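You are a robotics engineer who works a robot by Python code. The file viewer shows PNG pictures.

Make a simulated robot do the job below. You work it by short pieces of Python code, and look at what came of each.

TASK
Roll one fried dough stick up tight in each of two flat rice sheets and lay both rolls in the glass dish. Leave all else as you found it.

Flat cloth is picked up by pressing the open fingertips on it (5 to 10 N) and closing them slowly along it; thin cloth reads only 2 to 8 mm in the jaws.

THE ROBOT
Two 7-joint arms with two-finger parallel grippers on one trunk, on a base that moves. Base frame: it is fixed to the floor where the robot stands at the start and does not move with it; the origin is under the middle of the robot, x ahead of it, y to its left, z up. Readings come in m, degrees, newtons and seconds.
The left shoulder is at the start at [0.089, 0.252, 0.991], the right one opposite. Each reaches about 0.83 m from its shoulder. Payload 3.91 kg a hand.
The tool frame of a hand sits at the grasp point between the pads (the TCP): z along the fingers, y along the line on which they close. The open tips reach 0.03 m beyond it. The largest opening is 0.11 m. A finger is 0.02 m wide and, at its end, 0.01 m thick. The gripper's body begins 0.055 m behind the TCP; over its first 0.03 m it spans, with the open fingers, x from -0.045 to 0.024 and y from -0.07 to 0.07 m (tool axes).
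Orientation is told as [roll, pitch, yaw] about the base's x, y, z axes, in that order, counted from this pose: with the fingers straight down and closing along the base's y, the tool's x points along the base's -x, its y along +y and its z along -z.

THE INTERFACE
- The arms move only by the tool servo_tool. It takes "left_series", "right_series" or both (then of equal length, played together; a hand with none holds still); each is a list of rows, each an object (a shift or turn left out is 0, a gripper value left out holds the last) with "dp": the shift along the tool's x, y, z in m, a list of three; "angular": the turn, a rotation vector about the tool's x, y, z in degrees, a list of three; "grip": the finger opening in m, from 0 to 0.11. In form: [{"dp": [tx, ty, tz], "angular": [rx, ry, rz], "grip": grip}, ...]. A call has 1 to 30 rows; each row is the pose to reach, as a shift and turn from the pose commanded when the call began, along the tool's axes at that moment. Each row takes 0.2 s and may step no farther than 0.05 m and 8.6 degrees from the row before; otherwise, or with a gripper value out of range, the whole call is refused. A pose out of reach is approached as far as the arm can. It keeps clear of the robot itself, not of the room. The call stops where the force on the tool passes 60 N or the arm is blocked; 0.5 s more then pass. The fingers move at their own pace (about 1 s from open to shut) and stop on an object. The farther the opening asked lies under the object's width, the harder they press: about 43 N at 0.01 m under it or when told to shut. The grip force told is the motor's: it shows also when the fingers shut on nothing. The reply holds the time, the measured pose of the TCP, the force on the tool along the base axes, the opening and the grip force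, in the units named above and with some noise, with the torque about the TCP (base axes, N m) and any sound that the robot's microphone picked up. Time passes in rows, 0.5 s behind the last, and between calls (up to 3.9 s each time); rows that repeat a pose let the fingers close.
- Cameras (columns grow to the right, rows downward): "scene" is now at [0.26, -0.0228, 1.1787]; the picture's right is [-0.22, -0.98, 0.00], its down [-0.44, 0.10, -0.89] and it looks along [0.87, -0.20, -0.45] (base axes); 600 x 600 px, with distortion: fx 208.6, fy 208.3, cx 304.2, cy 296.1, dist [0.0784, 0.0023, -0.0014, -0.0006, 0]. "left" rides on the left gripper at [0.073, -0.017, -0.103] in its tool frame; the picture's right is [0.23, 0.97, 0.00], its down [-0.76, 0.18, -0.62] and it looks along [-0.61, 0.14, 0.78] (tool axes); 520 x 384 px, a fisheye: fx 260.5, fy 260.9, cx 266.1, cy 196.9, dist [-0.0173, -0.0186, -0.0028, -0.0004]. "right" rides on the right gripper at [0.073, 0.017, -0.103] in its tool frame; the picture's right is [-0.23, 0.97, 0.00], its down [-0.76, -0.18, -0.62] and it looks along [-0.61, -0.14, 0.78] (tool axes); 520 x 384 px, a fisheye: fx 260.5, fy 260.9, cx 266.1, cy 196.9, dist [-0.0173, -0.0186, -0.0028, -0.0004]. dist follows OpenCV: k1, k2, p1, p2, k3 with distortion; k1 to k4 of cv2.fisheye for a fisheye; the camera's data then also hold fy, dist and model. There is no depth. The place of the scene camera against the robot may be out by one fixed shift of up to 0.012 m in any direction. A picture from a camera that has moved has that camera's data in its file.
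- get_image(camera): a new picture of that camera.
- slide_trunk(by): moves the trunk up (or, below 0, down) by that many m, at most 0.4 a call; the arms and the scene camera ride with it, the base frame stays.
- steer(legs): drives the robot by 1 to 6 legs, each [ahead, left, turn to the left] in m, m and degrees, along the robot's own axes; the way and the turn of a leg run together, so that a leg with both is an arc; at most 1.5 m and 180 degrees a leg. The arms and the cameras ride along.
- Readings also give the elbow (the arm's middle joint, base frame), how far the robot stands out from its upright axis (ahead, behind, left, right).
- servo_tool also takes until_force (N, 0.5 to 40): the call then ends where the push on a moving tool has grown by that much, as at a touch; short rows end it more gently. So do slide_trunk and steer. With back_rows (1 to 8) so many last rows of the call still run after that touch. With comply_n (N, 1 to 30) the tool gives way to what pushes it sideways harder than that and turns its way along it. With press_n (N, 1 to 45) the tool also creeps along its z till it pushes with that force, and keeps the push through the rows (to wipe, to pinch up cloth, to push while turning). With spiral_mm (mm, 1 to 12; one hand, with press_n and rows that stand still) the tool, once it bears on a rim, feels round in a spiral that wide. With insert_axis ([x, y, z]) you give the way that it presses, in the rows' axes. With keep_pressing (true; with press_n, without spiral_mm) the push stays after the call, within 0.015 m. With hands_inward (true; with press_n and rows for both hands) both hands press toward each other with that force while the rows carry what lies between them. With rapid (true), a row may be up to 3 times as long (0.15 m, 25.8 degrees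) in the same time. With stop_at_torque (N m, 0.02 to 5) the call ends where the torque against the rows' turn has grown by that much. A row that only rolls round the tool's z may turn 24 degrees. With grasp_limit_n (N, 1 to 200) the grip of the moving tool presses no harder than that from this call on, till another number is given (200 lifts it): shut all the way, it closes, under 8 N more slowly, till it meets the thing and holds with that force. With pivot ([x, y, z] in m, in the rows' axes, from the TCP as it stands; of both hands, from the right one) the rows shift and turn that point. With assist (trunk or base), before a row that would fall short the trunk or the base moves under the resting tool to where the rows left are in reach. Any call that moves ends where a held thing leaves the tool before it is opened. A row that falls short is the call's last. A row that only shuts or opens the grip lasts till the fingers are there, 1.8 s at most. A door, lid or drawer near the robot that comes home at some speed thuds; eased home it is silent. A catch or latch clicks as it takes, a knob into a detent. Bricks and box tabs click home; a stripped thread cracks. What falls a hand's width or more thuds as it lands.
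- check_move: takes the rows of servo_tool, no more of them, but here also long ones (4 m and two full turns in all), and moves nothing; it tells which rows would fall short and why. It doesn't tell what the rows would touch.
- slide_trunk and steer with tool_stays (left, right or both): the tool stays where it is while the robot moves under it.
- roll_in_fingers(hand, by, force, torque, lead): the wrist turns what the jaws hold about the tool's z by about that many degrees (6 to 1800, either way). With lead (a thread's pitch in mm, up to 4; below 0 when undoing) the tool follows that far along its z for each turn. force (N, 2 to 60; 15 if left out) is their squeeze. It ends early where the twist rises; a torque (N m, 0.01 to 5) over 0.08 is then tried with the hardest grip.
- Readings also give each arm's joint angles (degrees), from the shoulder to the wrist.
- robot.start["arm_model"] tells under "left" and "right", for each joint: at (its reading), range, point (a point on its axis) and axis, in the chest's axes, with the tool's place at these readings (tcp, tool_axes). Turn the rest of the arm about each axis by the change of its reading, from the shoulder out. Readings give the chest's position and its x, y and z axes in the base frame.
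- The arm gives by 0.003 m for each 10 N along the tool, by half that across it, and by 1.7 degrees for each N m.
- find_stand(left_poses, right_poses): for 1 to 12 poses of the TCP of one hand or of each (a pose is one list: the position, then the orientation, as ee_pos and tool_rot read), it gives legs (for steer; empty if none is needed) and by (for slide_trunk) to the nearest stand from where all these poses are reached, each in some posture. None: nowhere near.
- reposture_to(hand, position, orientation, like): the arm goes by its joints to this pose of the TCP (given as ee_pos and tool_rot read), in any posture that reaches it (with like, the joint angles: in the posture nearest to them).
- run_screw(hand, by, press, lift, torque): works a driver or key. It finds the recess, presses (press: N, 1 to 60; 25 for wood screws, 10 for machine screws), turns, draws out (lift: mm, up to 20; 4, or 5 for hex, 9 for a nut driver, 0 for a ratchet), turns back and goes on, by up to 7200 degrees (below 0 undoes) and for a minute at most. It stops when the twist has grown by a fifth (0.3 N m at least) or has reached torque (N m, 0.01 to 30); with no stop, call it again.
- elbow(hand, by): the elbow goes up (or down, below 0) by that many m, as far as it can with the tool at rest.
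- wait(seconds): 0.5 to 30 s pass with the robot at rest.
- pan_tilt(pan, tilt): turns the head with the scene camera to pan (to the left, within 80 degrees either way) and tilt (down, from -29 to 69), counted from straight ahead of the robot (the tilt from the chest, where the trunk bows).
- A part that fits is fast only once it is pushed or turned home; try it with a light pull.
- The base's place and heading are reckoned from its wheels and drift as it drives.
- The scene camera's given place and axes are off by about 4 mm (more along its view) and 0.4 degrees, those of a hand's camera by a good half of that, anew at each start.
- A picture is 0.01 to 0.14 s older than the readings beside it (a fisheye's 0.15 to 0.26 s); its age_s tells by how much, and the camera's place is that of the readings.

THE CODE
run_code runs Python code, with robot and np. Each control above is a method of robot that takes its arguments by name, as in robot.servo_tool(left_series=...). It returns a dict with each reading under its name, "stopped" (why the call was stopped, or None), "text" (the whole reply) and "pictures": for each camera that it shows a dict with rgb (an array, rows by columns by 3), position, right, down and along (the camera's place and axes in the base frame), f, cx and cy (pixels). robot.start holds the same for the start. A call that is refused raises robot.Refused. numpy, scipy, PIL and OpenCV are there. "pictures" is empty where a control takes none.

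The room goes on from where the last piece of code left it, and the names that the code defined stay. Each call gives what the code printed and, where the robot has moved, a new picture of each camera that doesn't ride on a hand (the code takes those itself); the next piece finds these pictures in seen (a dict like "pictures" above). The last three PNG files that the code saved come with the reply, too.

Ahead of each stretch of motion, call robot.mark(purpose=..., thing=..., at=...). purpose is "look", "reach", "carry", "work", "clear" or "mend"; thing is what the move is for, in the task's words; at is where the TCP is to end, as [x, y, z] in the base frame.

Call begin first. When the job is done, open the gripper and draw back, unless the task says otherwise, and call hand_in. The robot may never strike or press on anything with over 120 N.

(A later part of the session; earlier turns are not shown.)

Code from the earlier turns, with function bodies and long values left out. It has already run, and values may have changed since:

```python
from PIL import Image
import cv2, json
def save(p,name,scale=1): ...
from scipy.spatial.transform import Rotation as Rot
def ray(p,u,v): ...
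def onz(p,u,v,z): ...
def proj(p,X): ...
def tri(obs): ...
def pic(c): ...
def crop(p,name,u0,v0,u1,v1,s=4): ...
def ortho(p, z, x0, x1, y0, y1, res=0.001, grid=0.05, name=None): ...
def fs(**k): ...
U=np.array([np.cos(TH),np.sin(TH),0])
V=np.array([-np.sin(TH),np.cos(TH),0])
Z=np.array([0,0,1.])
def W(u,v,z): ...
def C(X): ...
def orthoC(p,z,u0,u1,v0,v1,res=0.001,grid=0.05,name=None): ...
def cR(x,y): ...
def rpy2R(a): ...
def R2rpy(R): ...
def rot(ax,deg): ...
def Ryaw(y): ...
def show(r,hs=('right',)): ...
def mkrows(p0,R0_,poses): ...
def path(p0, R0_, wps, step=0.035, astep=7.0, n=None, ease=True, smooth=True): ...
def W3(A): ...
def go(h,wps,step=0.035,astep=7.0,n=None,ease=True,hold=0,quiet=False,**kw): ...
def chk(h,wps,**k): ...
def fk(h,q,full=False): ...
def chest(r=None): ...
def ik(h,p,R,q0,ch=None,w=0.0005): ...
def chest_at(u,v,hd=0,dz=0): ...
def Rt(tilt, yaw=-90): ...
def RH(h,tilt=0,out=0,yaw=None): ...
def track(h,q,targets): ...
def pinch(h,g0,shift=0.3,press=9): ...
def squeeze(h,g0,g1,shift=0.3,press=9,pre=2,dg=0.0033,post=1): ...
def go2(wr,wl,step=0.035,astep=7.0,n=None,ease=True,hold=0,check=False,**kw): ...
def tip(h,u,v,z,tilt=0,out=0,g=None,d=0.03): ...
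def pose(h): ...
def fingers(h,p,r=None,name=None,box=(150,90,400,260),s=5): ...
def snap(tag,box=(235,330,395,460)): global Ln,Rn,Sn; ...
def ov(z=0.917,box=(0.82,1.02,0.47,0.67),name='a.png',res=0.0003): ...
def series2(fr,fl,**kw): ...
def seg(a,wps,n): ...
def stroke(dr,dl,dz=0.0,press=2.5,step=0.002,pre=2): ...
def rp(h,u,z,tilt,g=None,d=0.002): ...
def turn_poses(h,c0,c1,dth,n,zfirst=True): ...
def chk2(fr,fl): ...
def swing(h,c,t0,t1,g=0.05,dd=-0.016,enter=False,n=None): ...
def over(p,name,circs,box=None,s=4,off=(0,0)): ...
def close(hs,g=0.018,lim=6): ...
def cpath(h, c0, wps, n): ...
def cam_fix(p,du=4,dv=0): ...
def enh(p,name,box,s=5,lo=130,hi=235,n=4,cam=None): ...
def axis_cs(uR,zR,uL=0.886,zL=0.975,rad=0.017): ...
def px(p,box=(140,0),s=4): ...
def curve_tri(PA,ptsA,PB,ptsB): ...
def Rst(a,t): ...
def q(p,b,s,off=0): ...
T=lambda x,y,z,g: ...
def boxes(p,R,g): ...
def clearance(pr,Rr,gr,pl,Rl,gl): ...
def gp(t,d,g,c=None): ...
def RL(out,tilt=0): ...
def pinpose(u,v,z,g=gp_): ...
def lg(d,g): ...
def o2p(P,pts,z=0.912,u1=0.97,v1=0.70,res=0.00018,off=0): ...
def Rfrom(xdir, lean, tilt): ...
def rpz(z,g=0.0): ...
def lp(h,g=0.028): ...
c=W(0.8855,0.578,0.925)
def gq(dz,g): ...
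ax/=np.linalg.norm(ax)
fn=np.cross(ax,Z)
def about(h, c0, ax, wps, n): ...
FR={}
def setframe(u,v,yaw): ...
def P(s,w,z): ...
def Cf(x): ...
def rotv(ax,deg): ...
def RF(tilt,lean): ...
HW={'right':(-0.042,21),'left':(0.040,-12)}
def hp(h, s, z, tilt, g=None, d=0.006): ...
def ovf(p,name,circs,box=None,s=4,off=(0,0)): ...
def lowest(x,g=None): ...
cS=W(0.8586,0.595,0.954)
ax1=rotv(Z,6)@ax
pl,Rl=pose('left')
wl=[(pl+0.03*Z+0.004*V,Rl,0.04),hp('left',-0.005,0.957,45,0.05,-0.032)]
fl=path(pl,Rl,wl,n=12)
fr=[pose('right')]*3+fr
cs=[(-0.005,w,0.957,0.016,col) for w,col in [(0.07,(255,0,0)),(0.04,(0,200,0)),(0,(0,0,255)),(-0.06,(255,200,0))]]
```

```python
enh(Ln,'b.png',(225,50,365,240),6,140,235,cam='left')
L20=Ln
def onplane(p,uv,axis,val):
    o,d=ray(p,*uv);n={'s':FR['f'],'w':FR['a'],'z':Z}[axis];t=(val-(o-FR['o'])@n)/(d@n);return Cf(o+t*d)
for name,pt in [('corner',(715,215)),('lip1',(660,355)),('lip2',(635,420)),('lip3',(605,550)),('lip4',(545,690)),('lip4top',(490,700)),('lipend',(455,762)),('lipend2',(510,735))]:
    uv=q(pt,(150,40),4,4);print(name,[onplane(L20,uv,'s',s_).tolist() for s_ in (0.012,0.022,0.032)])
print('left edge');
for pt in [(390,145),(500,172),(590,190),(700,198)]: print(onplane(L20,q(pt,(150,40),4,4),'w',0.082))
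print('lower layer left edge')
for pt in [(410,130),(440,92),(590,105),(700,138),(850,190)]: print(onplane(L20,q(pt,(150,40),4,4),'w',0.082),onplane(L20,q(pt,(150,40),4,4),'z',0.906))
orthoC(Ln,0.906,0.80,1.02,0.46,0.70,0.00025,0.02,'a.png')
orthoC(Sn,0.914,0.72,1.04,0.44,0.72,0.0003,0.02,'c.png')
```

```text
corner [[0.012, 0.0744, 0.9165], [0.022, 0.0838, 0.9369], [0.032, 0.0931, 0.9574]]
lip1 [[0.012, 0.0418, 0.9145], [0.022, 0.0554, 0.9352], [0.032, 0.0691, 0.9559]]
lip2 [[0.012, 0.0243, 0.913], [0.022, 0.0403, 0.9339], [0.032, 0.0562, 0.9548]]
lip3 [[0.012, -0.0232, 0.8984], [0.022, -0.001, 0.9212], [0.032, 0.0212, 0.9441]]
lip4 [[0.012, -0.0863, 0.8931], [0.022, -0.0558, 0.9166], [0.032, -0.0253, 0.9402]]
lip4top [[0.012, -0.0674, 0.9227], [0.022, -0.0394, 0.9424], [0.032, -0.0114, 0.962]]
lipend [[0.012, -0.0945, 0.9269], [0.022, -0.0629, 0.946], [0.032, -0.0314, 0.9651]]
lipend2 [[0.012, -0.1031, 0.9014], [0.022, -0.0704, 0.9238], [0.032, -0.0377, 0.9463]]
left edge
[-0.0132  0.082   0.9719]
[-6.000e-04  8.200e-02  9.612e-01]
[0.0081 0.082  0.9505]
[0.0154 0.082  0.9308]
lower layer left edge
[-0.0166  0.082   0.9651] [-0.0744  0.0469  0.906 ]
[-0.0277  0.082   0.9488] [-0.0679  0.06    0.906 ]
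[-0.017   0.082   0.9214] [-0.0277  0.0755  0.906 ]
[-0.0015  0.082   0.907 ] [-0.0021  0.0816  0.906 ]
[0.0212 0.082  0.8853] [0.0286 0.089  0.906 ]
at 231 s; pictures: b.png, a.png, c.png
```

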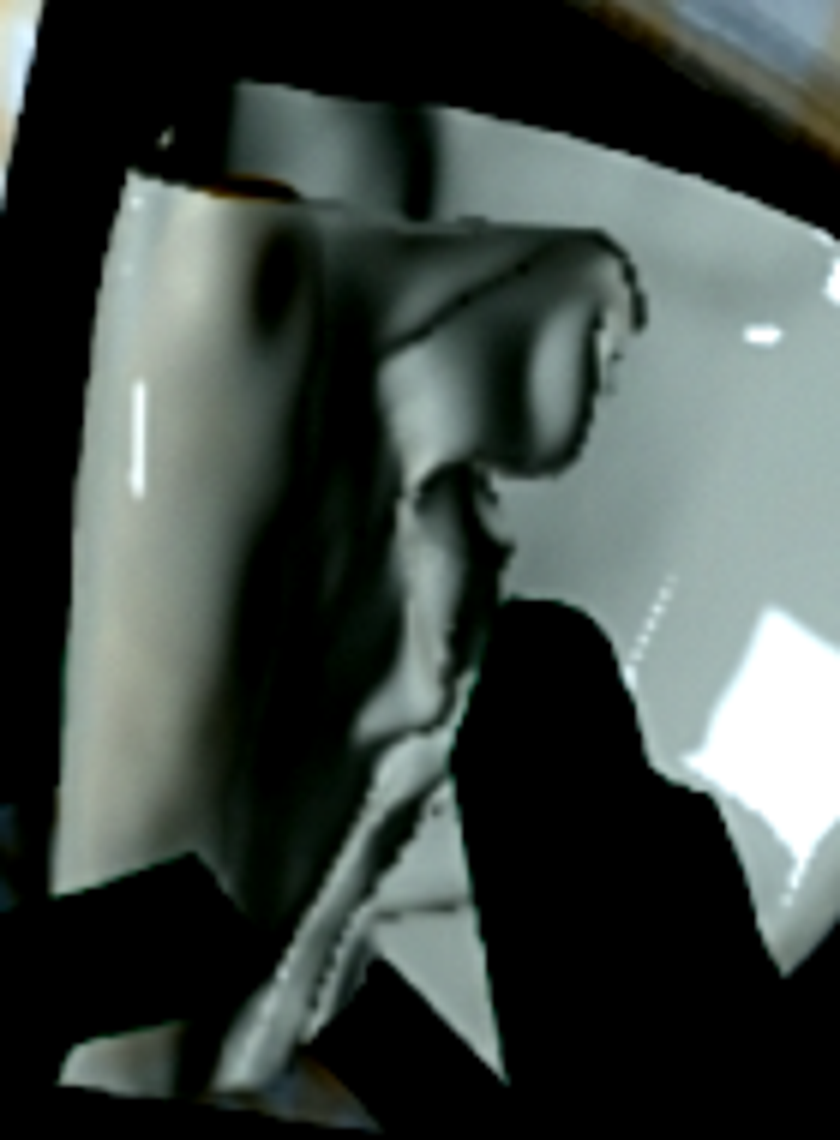

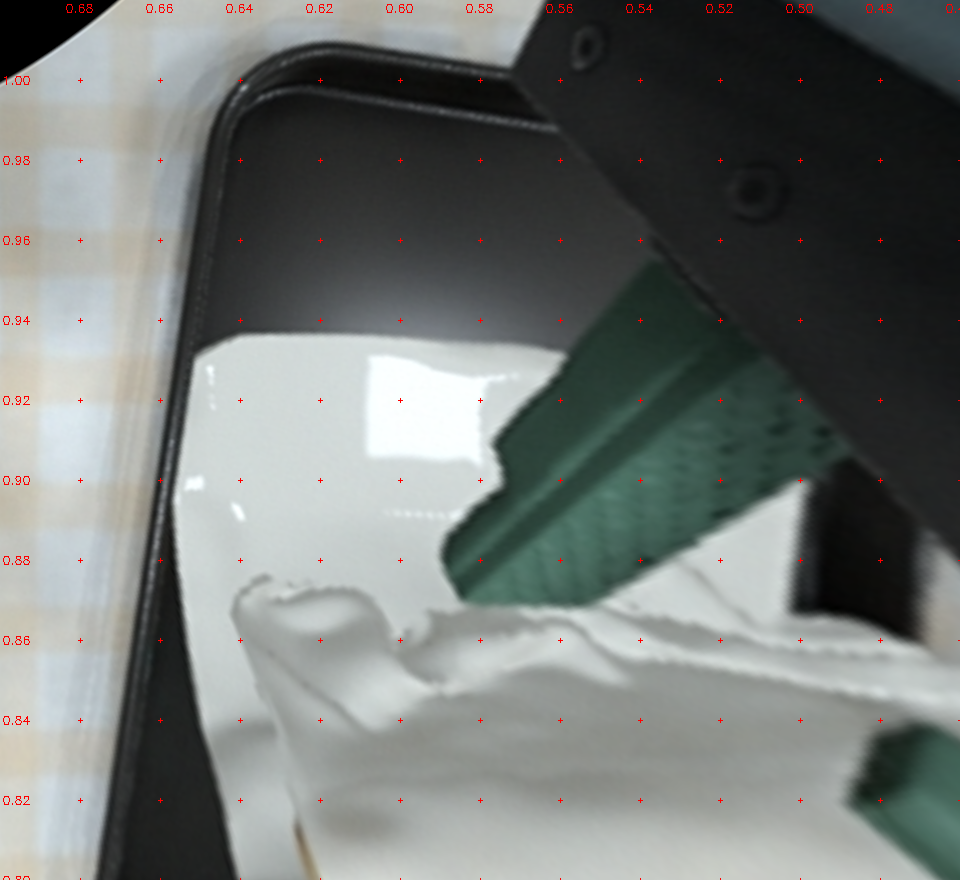

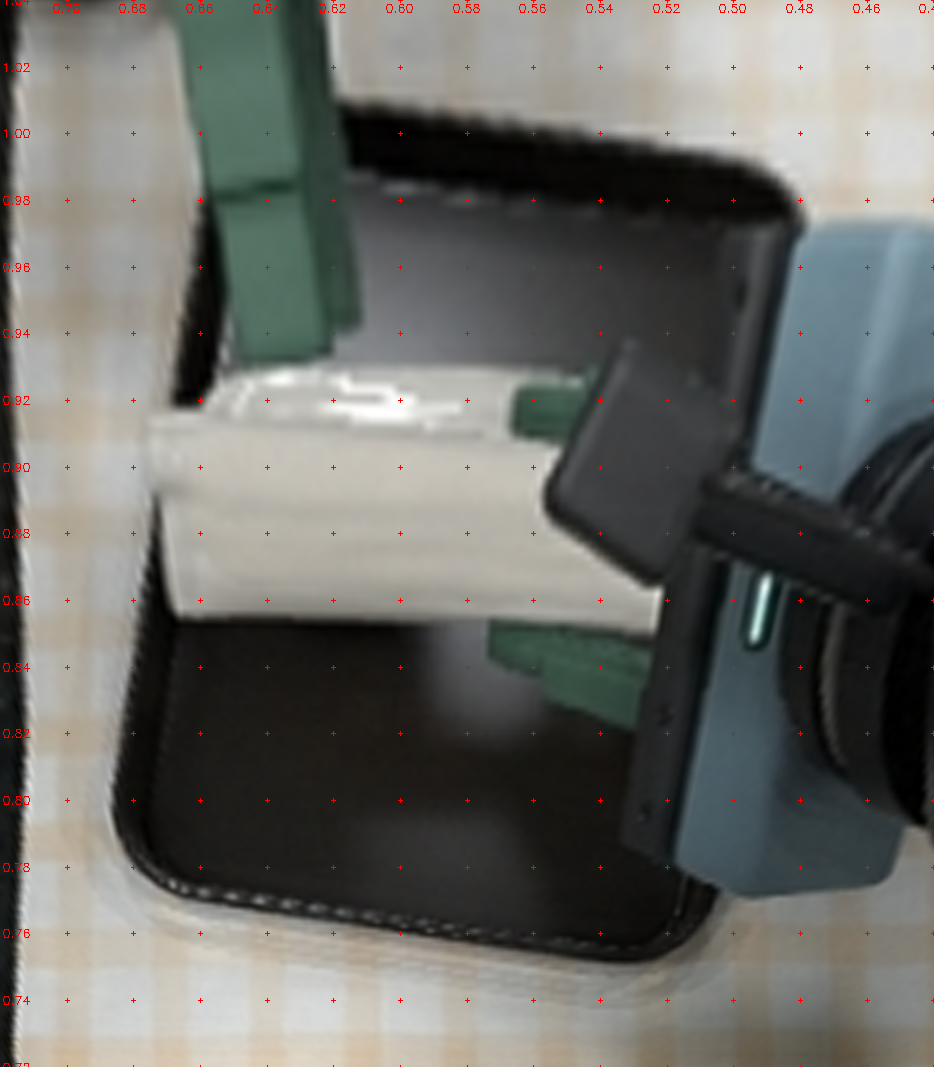

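```python
fl=path(*pose('left'),[hp('left',-0.0065,0.9585,45,0.046,-0.012),hp('left',-0.0065,0.9585,45,0.046,0.008)],n=6)
pr,Rr=pose('right');print([clearance(pr,Rr,0.038,*y) for y in fl[::2]+fl[-1:]])
robot.mark(purpose='reach',thing='first roll (to tuck its inner edge)',at=fl[-1][0].tolist())
series2(None,fl)
close(['left'],0.012,11)
snap('c2_21',box=(215,305,375,435))
```

```text
[(np.float64(0.0432), 3, 3), (np.float64(0.0398), 3, 3), (np.float64(0.0376), 3, 4), (np.float64(0.037), 3, 4)]
t 232.6 stop=None
 right uvz [0.8422 0.5467 0.9677] rot [43.7, 26.4, -61.2] F(uvz) [ 0.3  0.  -1.1] T [-0.02  0.02 -0.01] gap 0.0386 gf 7.3 q [131.8, 39.6, -108.6, 136.5, -140.1, 52.9, 22.0]
 left uvz [0.8722 0.6168 0.9742] rot [-45.8, -8.4, -75.4] F(uvz) [ 0.1 -0.2 -0.4] T [ 0.02 -0.    0.02] gap 0.0461 gf 0.1 q [118.3, 9.5, -90.9, 61.8, 133.2, -108.2, -31.5]
  | left joints allow a turn about the tool's z of: [140.0, -220.0]
t 234.6 stop=None
 left uvz [0.8731 0.6178 0.9743] rot [-45.7, -8.4, -75.0] F(uvz) [ 1.6 -0.6  0.2] T [ 0.04 -0.09  0.1 ] gap 0.0274 gf 7.6 q [118.2, 9.8, -90.8, 62.3, 133.0, -107.7, -31.0]
  | left joints allow a turn about the tool's z of: [140.0, -220.0]
at 235 s; pictures: scene, a.png, b.png, c.png
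```

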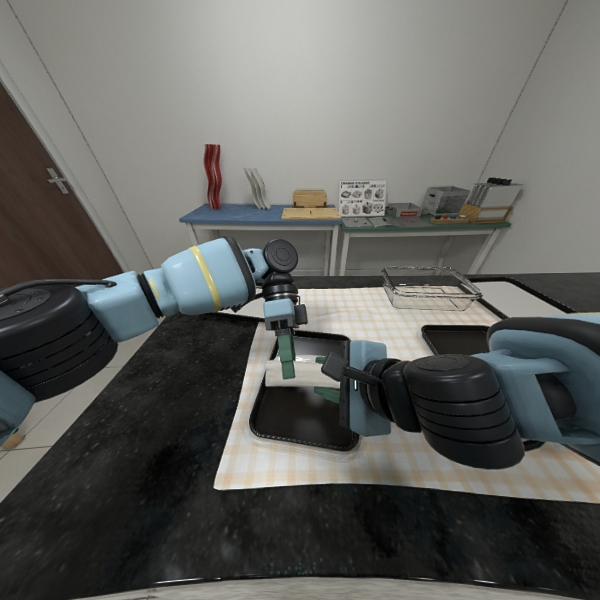

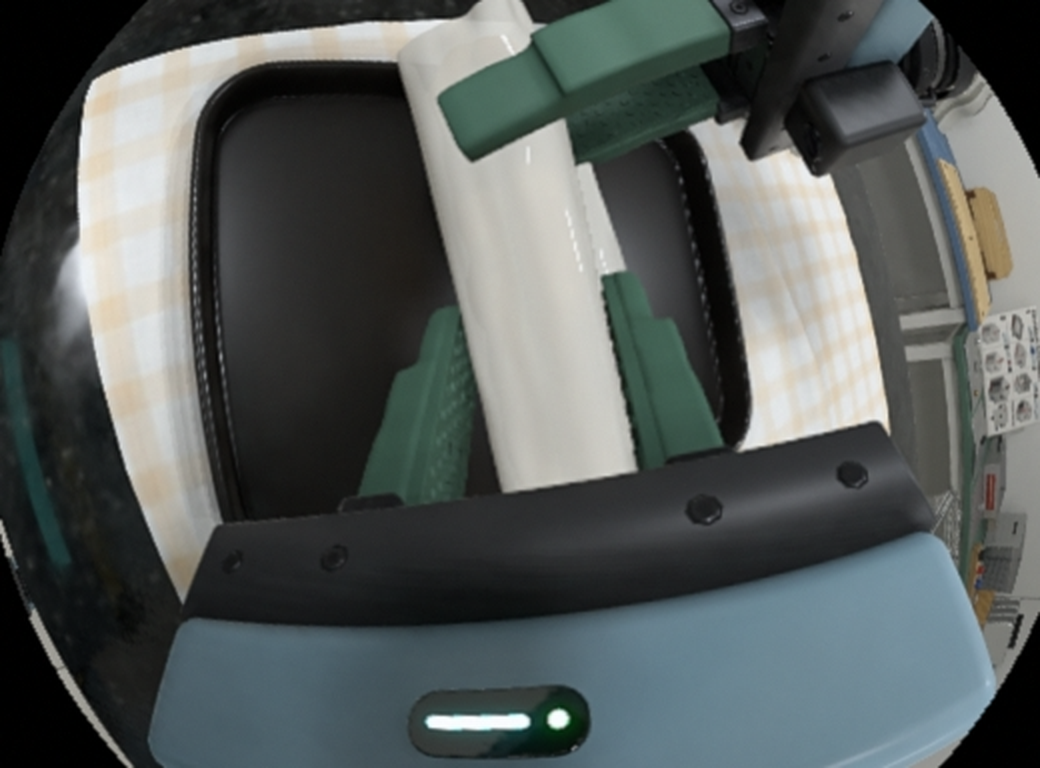

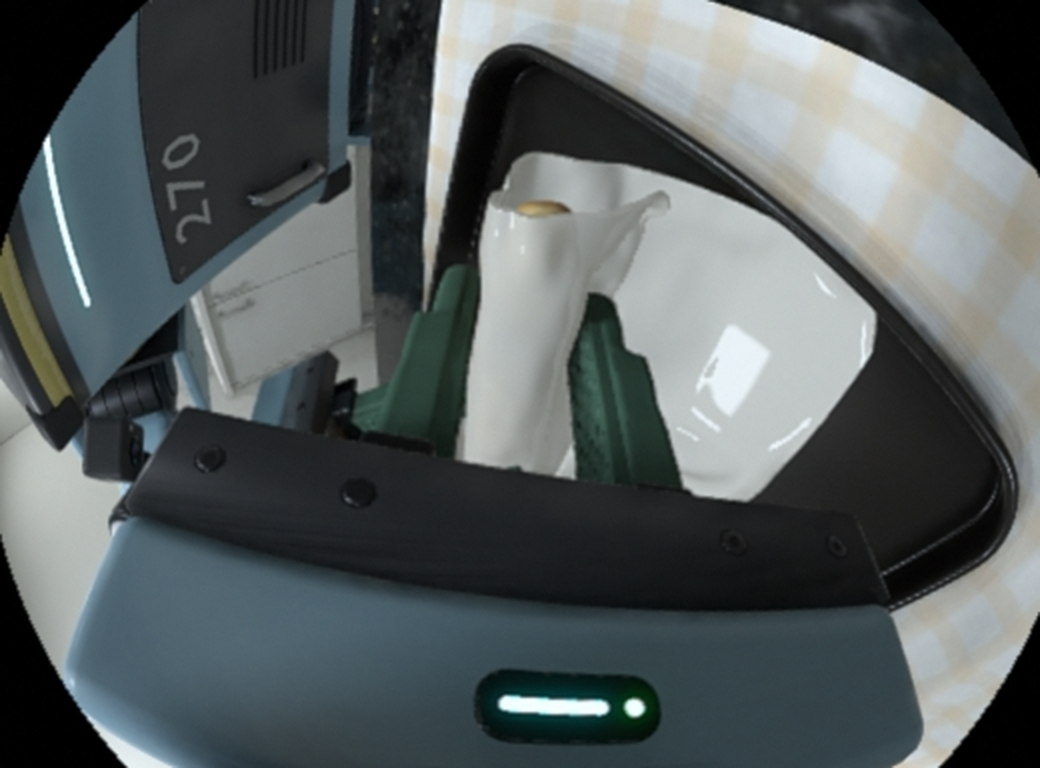

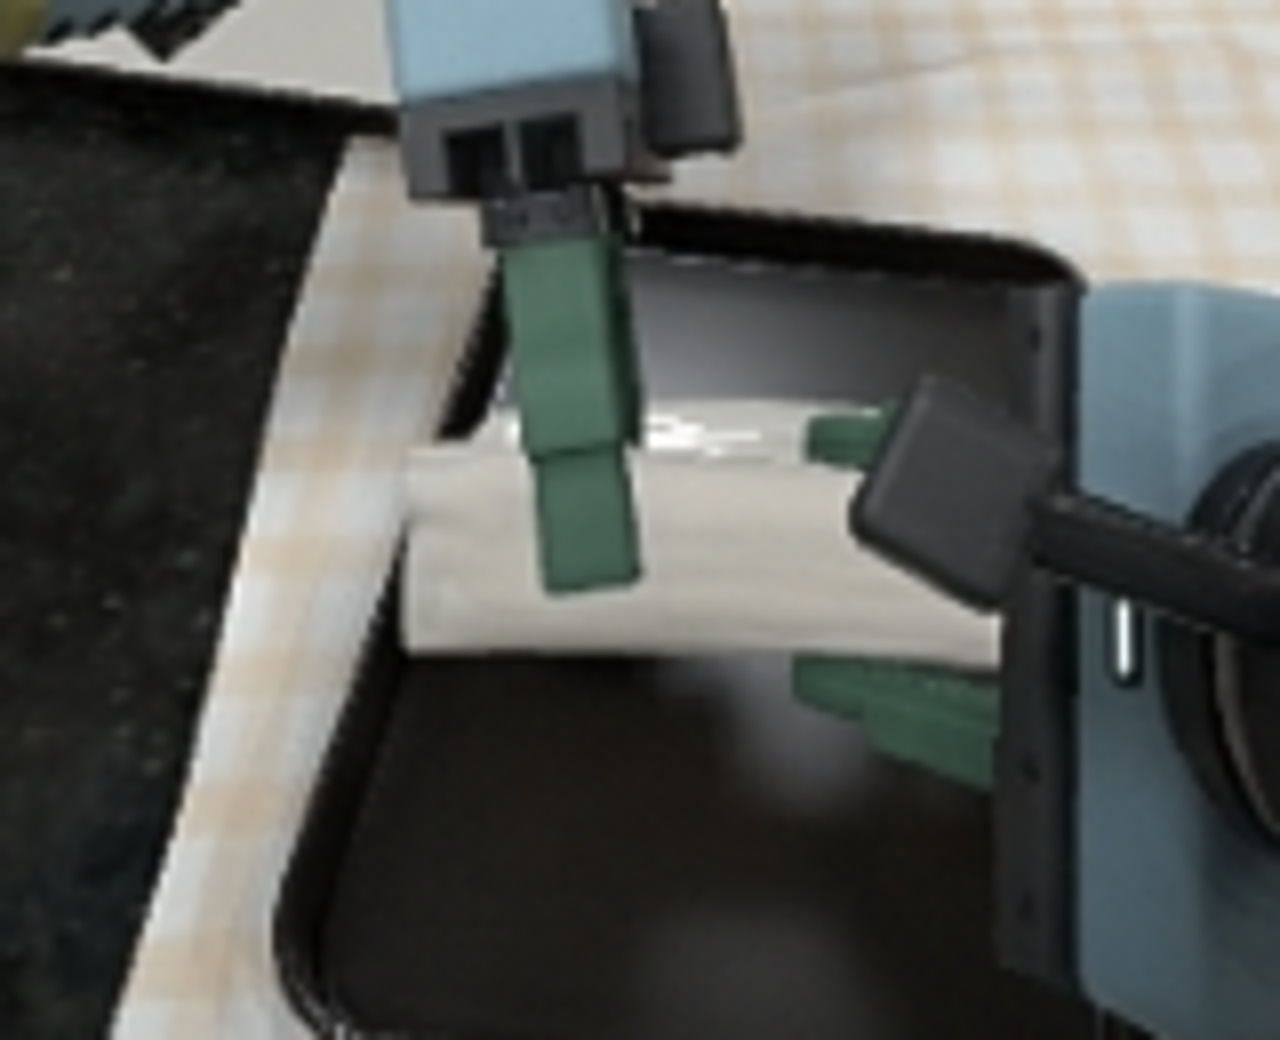

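```python
pr,Rr=pose('right');pl,Rl=pose('left')
s0,z0=-0.0055,0.956
w=[(pr-0.012*Rr[:,2],Rr,0.05),hp('right',s0,z0,-25,0.05,-0.02),hp('right',s0,z0,10,0.05,-0.022),hp('right',s0,z0,45,0.05,-0.022)]
fr=[(pr,Rr,0.05)]+path(pr,Rr,w,n=16)
print([clearance(*x,pl,Rl,0.028) for x in fr[::2]]);chk2(fr,None)
robot.mark(purpose='reach',thing='first roll (to tuck its inner edge)',at=fr[-1][0].tolist())
series2(fr,None)
snap('c2_22',box=(215,305,375,435))
cs=[(s0,w,z0,0.014,col) for w,col in [(0.04,(0,200,0)),(0,(0,0,255)),(-0.04,(255,200,0)),(-0.07,(255,0,0))]]
ovf(Rn,'a.png',cs,box=(150,0,400,250));ovf(Sn,'c.png',cs,box=(245,335,365,410),s=9)
```

```text
[(np.float64(0.0354), 3, 4), (np.float64(0.0536), 5, 5), (np.float64(0.0641), 4, 0), (np.float64(0.0605), 2, 0), (np.float64(0.0419), 2, 0), (np.float64(0.0326), 2, 1), (np.float64(0.0331), 2, 1), (np.float64(0.0346), 2, 1), (np.float64(0.0351), 2, 1)]
every row is in reach
t 238.7 stop=None
 right uvz [0.8834 0.5082 0.9928] rot [-47.2, 14.8, -99.0] F(uvz) [-0.2  0.5  0.2] T [-0.01  0.02 -0.01] gap 0.0499 gf 0.0 q [123.8, 25.6, -98.8, 74.0, -35.3, 92.9, -29.0]
 left uvz [0.8738 0.6177 0.9742] rot [-45.6, -8.3, -75.5] F(uvz) [ 0.2 -0.  -0.2] T [ 0.05 -0.02  0.01] gap 0.0259 gf 10.9 q [118.0, 9.4, -91.0, 61.9, 132.8, -108.0, -31.5]
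  | right joints allow a turn about the tool's z of: [230.0, -160.0]
at 239 s; pictures: scene, b.png, a.png, c.png
```

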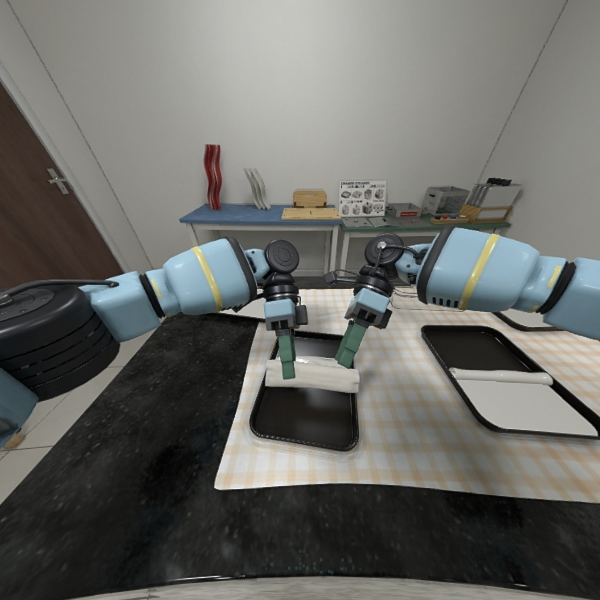

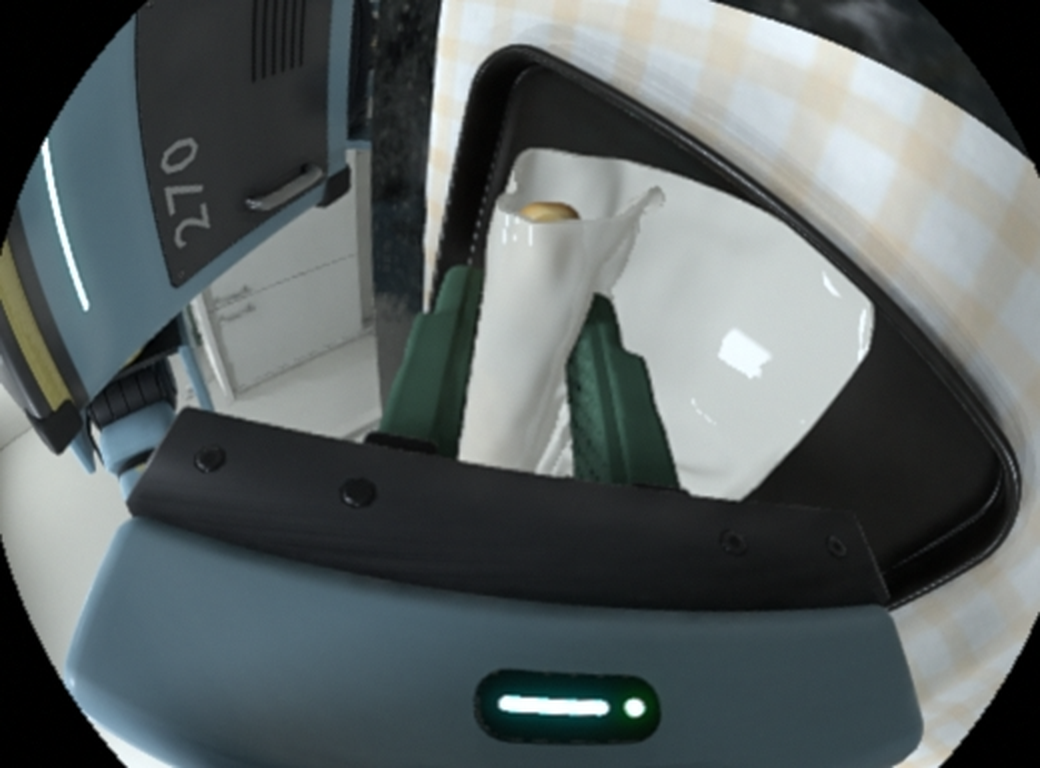

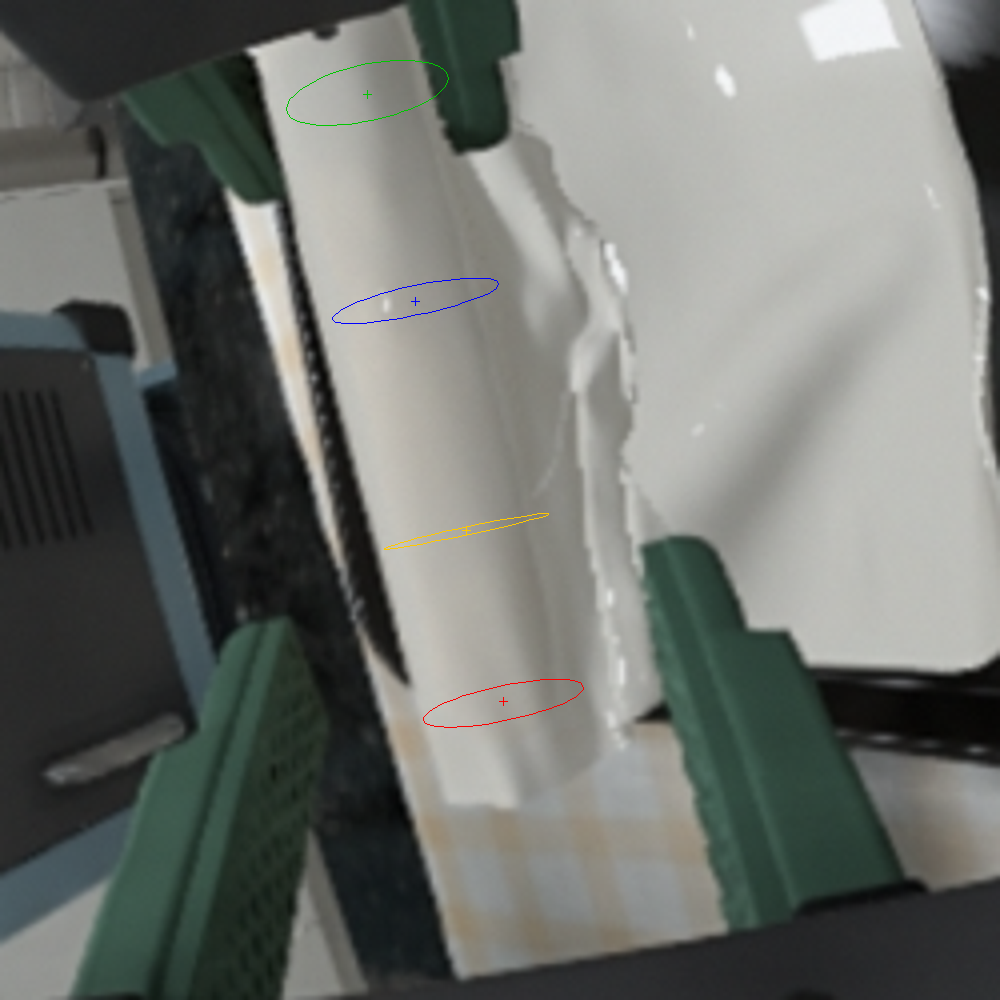

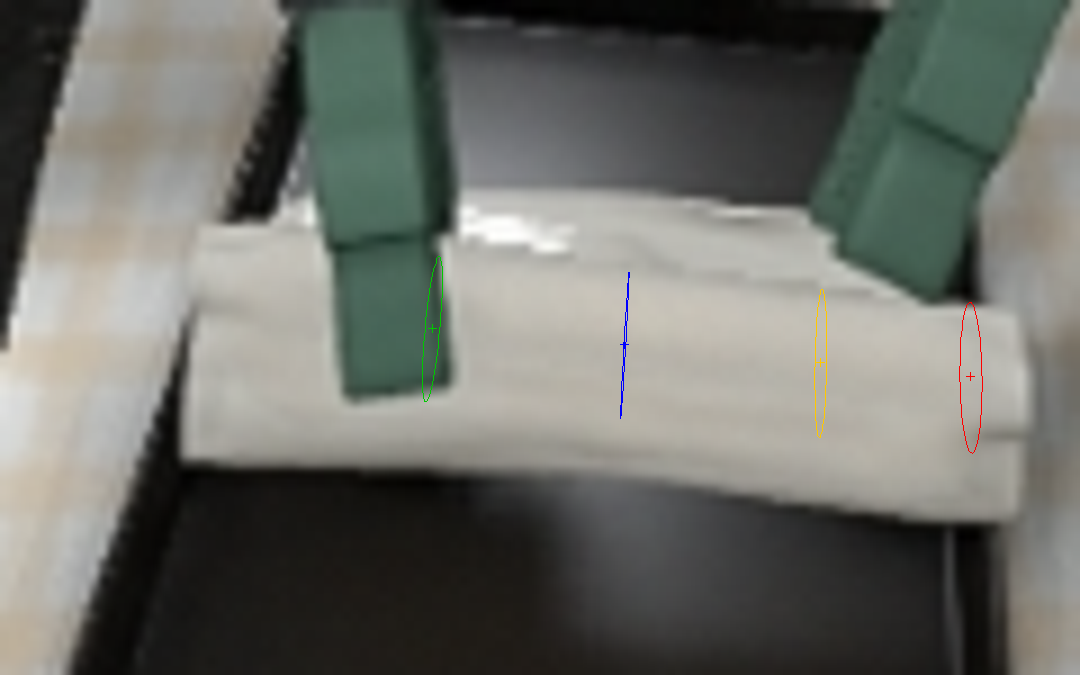

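```python
fr=path(*pose('right'),[hp('right',-0.0062,0.9565,45,0.038,-0.014),hp('right',-0.0062,0.9565,45,0.038,0.008)],n=6)
robot.mark(purpose='reach',thing='first roll (to tuck its inner edge)',at=fr[-1][0].tolist())
series2(fr,None)
close(['right'],0.012,10)
snap('c2_23',box=(215,305,375,435))
```

```text
t 240.6 stop=None
 right uvz [0.8614 0.5245 0.9684] rot [-47.0, 14.6, -98.9] F(uvz) [ 0.1 -0.1  0.5] T [-0.    0.03  0.  ] gap 0.0389 gf 0.0 q [123.2, 26.1, -101.0, 80.0, -35.7, 87.1, -27.6]
 left uvz [0.8738 0.6178 0.9742] rot [-45.6, -8.3, -75.6] F(uvz) [ 0.3  0.1 -0.4] T [ 0.05 -0.04  0.  ] gap 0.0259 gf 10.9 q [118.1, 9.4, -90.9, 61.9, 132.8, -108.0, -31.4]
  | right joints allow a turn about the tool's z of: [230.0, -160.0]
t 241.7 stop=None
 right uvz [0.8616 0.5245 0.9687] rot [-47.0, 14.6, -98.9] F(uvz) [-0.7  0.2  0.7] T [ 0.04 -0.03  0.02] gap 0.0274 gf 9.4 q [123.2, 26.0, -100.9, 79.9, -35.7, 87.1, -27.7]
  | right joints allow a turn about the tool's z of: [230.0, -160.0]
at 242 s; pictures: scene, a.png, b.png, c.png
```

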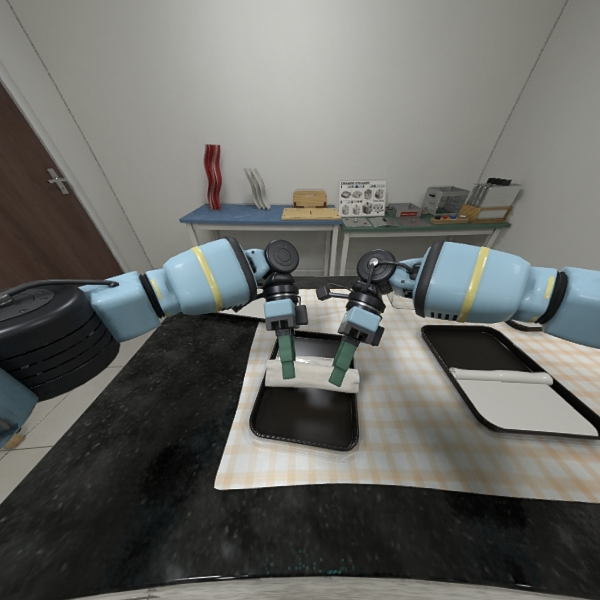

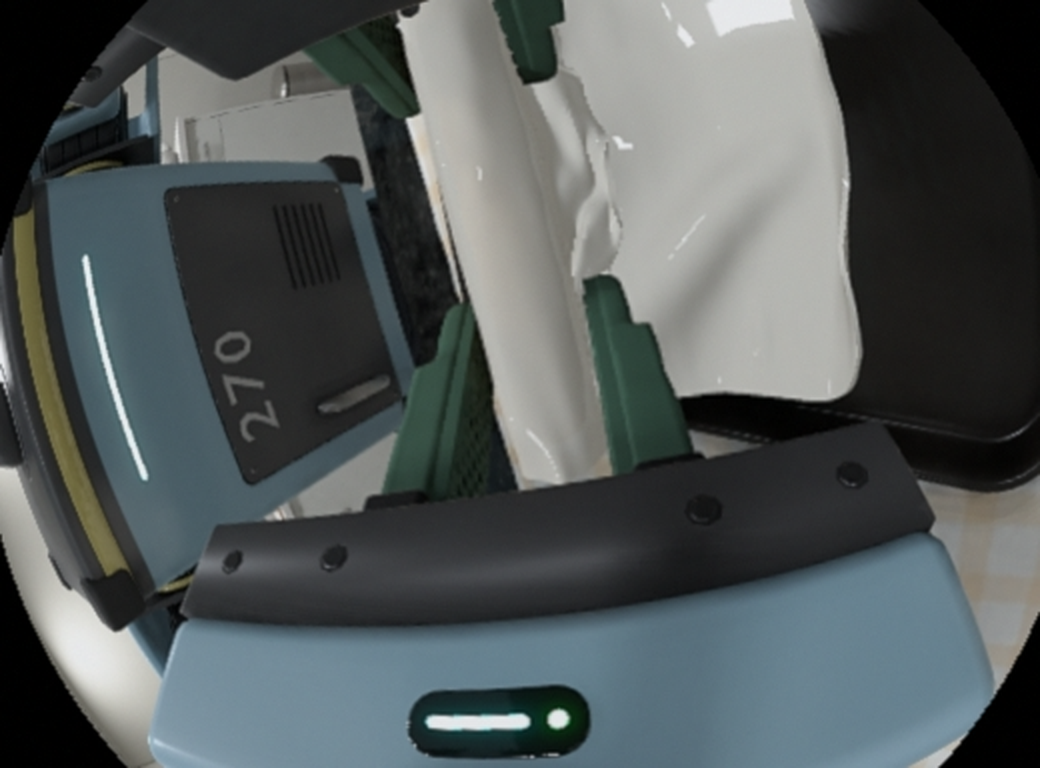

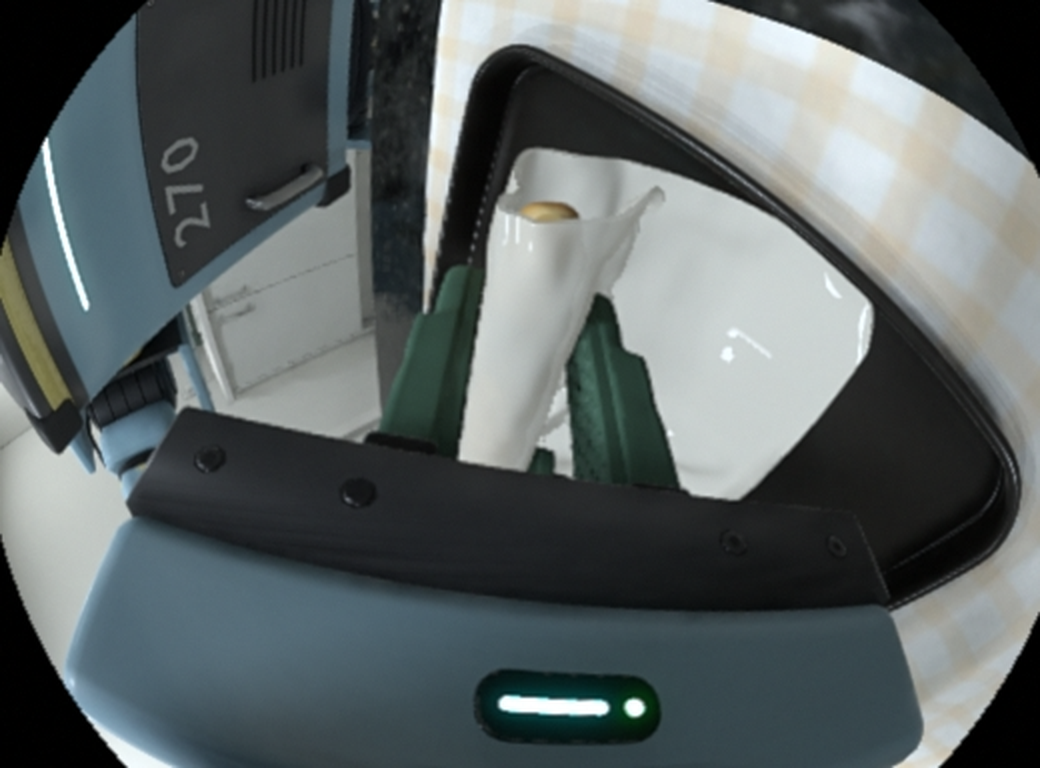

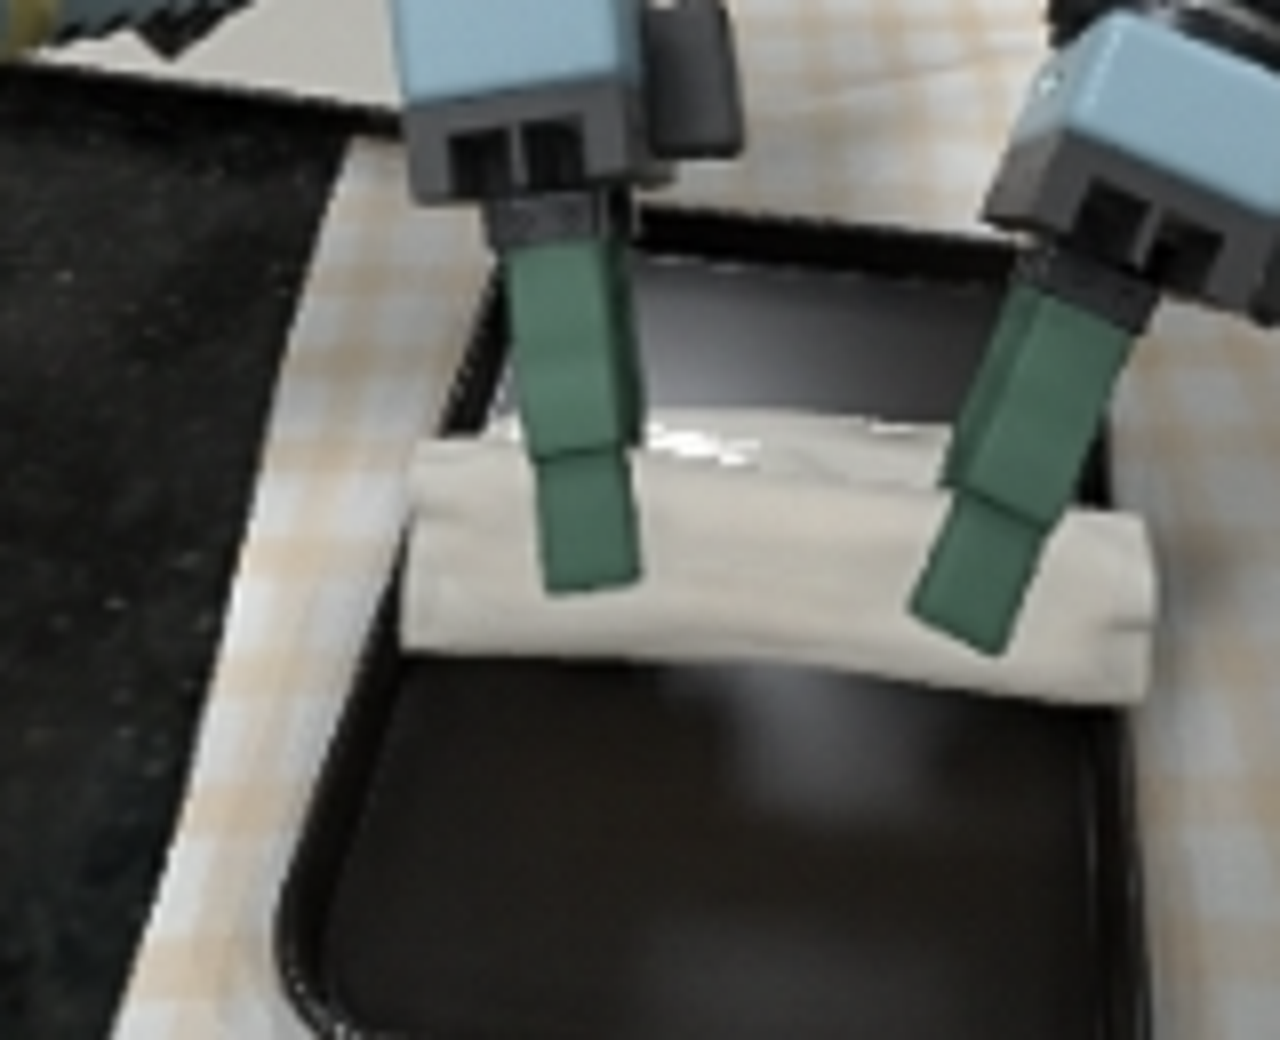

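```python
def fpath(h,c0,wps,n):
    # wps: (s,z,dtheta[,dw]) of the roll's axis; keeps the present grip
    return about(h,P(c0[0],0,c0[1]),FR['a'],[(P(w[0],w[3] if len(w)>3 else 0,w[1])-P(c0[0],0,c0[1]),w[2],0) for w in wps],n)
c0=(-0.0064,0.9575)
wps=[(-0.030,0.948,3,0.002),(-0.040,0.938,6,0.003),(-0.039,0.9335,7,0.003)]
fr=fpath('right',c0,wps,9);fl=fpath('left',c0,wps,9)
print(lowest(fr[-1],0.027),lowest(fl[-1],0.026));chk2(fr,fl)
for h in ('right','left'):
    f=(fr if h=='right' else fl)[:]
    f+=seg(f[-1],[hp(h,-0.039,0.9335,10,0.05,-0.02),hp(h,-0.039,0.9335,-35,0.05,-0.02),hp(h,-0.039,0.9335,-35,0.05,0.006)],16)
    print(h,lowest(f[-1]));chk2(*((f,None) if h=='right' else (None,f)))
```

```text
(0.9051, 0.9095) (0.9104, 0.9228)
every row is in reach
right (0.9056, 0.9402)
every row is in reach
left (0.9068, 0.9525)
every row is in reach
at 242 s; pictures: scene
```

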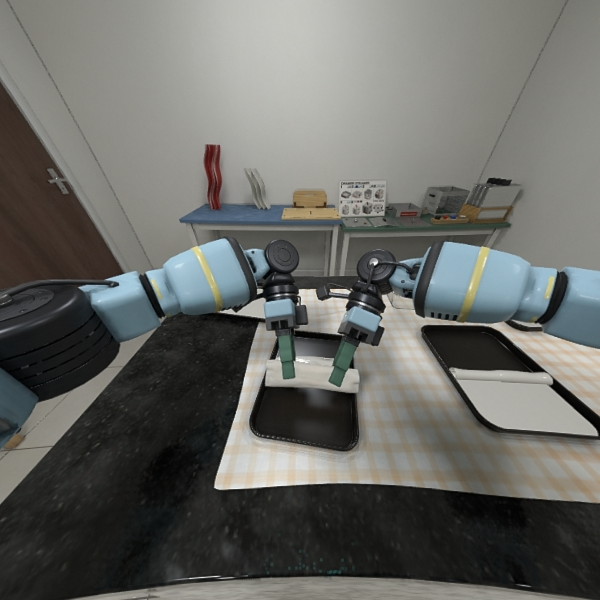

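```python
fr=fpath('right',c0,[(-0.030,0.949,0,0.002),(-0.040,0.939,1,0.003),(-0.0385,0.9345,1,0.003)],9)
fl=fpath('left',c0,[(-0.030,0.947,0,0.002),(-0.040,0.936,1,0.003),(-0.0385,0.931,1,0.003)],9)
print(lowest(fr[-1],0.027),lowest(fl[-1],0.026))
robot.mark(purpose='work',thing='first rice sheet (tuck its edge under the stick)',at=fr[-1][0].tolist())
series2(fr,fl)
snap('c2_24',box=(215,325,375,455))
enh(Ln,'b.png',(215,50,455,260),4,140,240,cam='left')
```

```text
(0.9066, 0.9196) (0.9088, 0.9307)
t 244.0 stop=None
 right uvz [0.8296 0.5308 0.9453] rot [-47.7, 14.2, -98.8] F(uvz) [ 0.1 -1.1 -0.7] T [-0.03  0.01  0.05] gap 0.0276 gf 9.6 q [121.2, 28.4, -101.5, 87.9, -37.4, 81.7, -25.2]
 left uvz [0.8404 0.6224 0.9493] rot [-46.8, -8.3, -75.1] F(uvz) [1.6 1.8 0.4] T [0.04 0.   0.  ] gap 0.0259 gf 10.4 q [115.8, 14.2, -92.0, 72.9, 133.1, -102.3, -27.9]
  | left joints allow a turn about the tool's z of: [150.0, -220.0]
  | right joints allow a turn about the tool's z of: [230.0, -160.0]
at 244 s; pictures: scene, a.png, c.png, b.png
```

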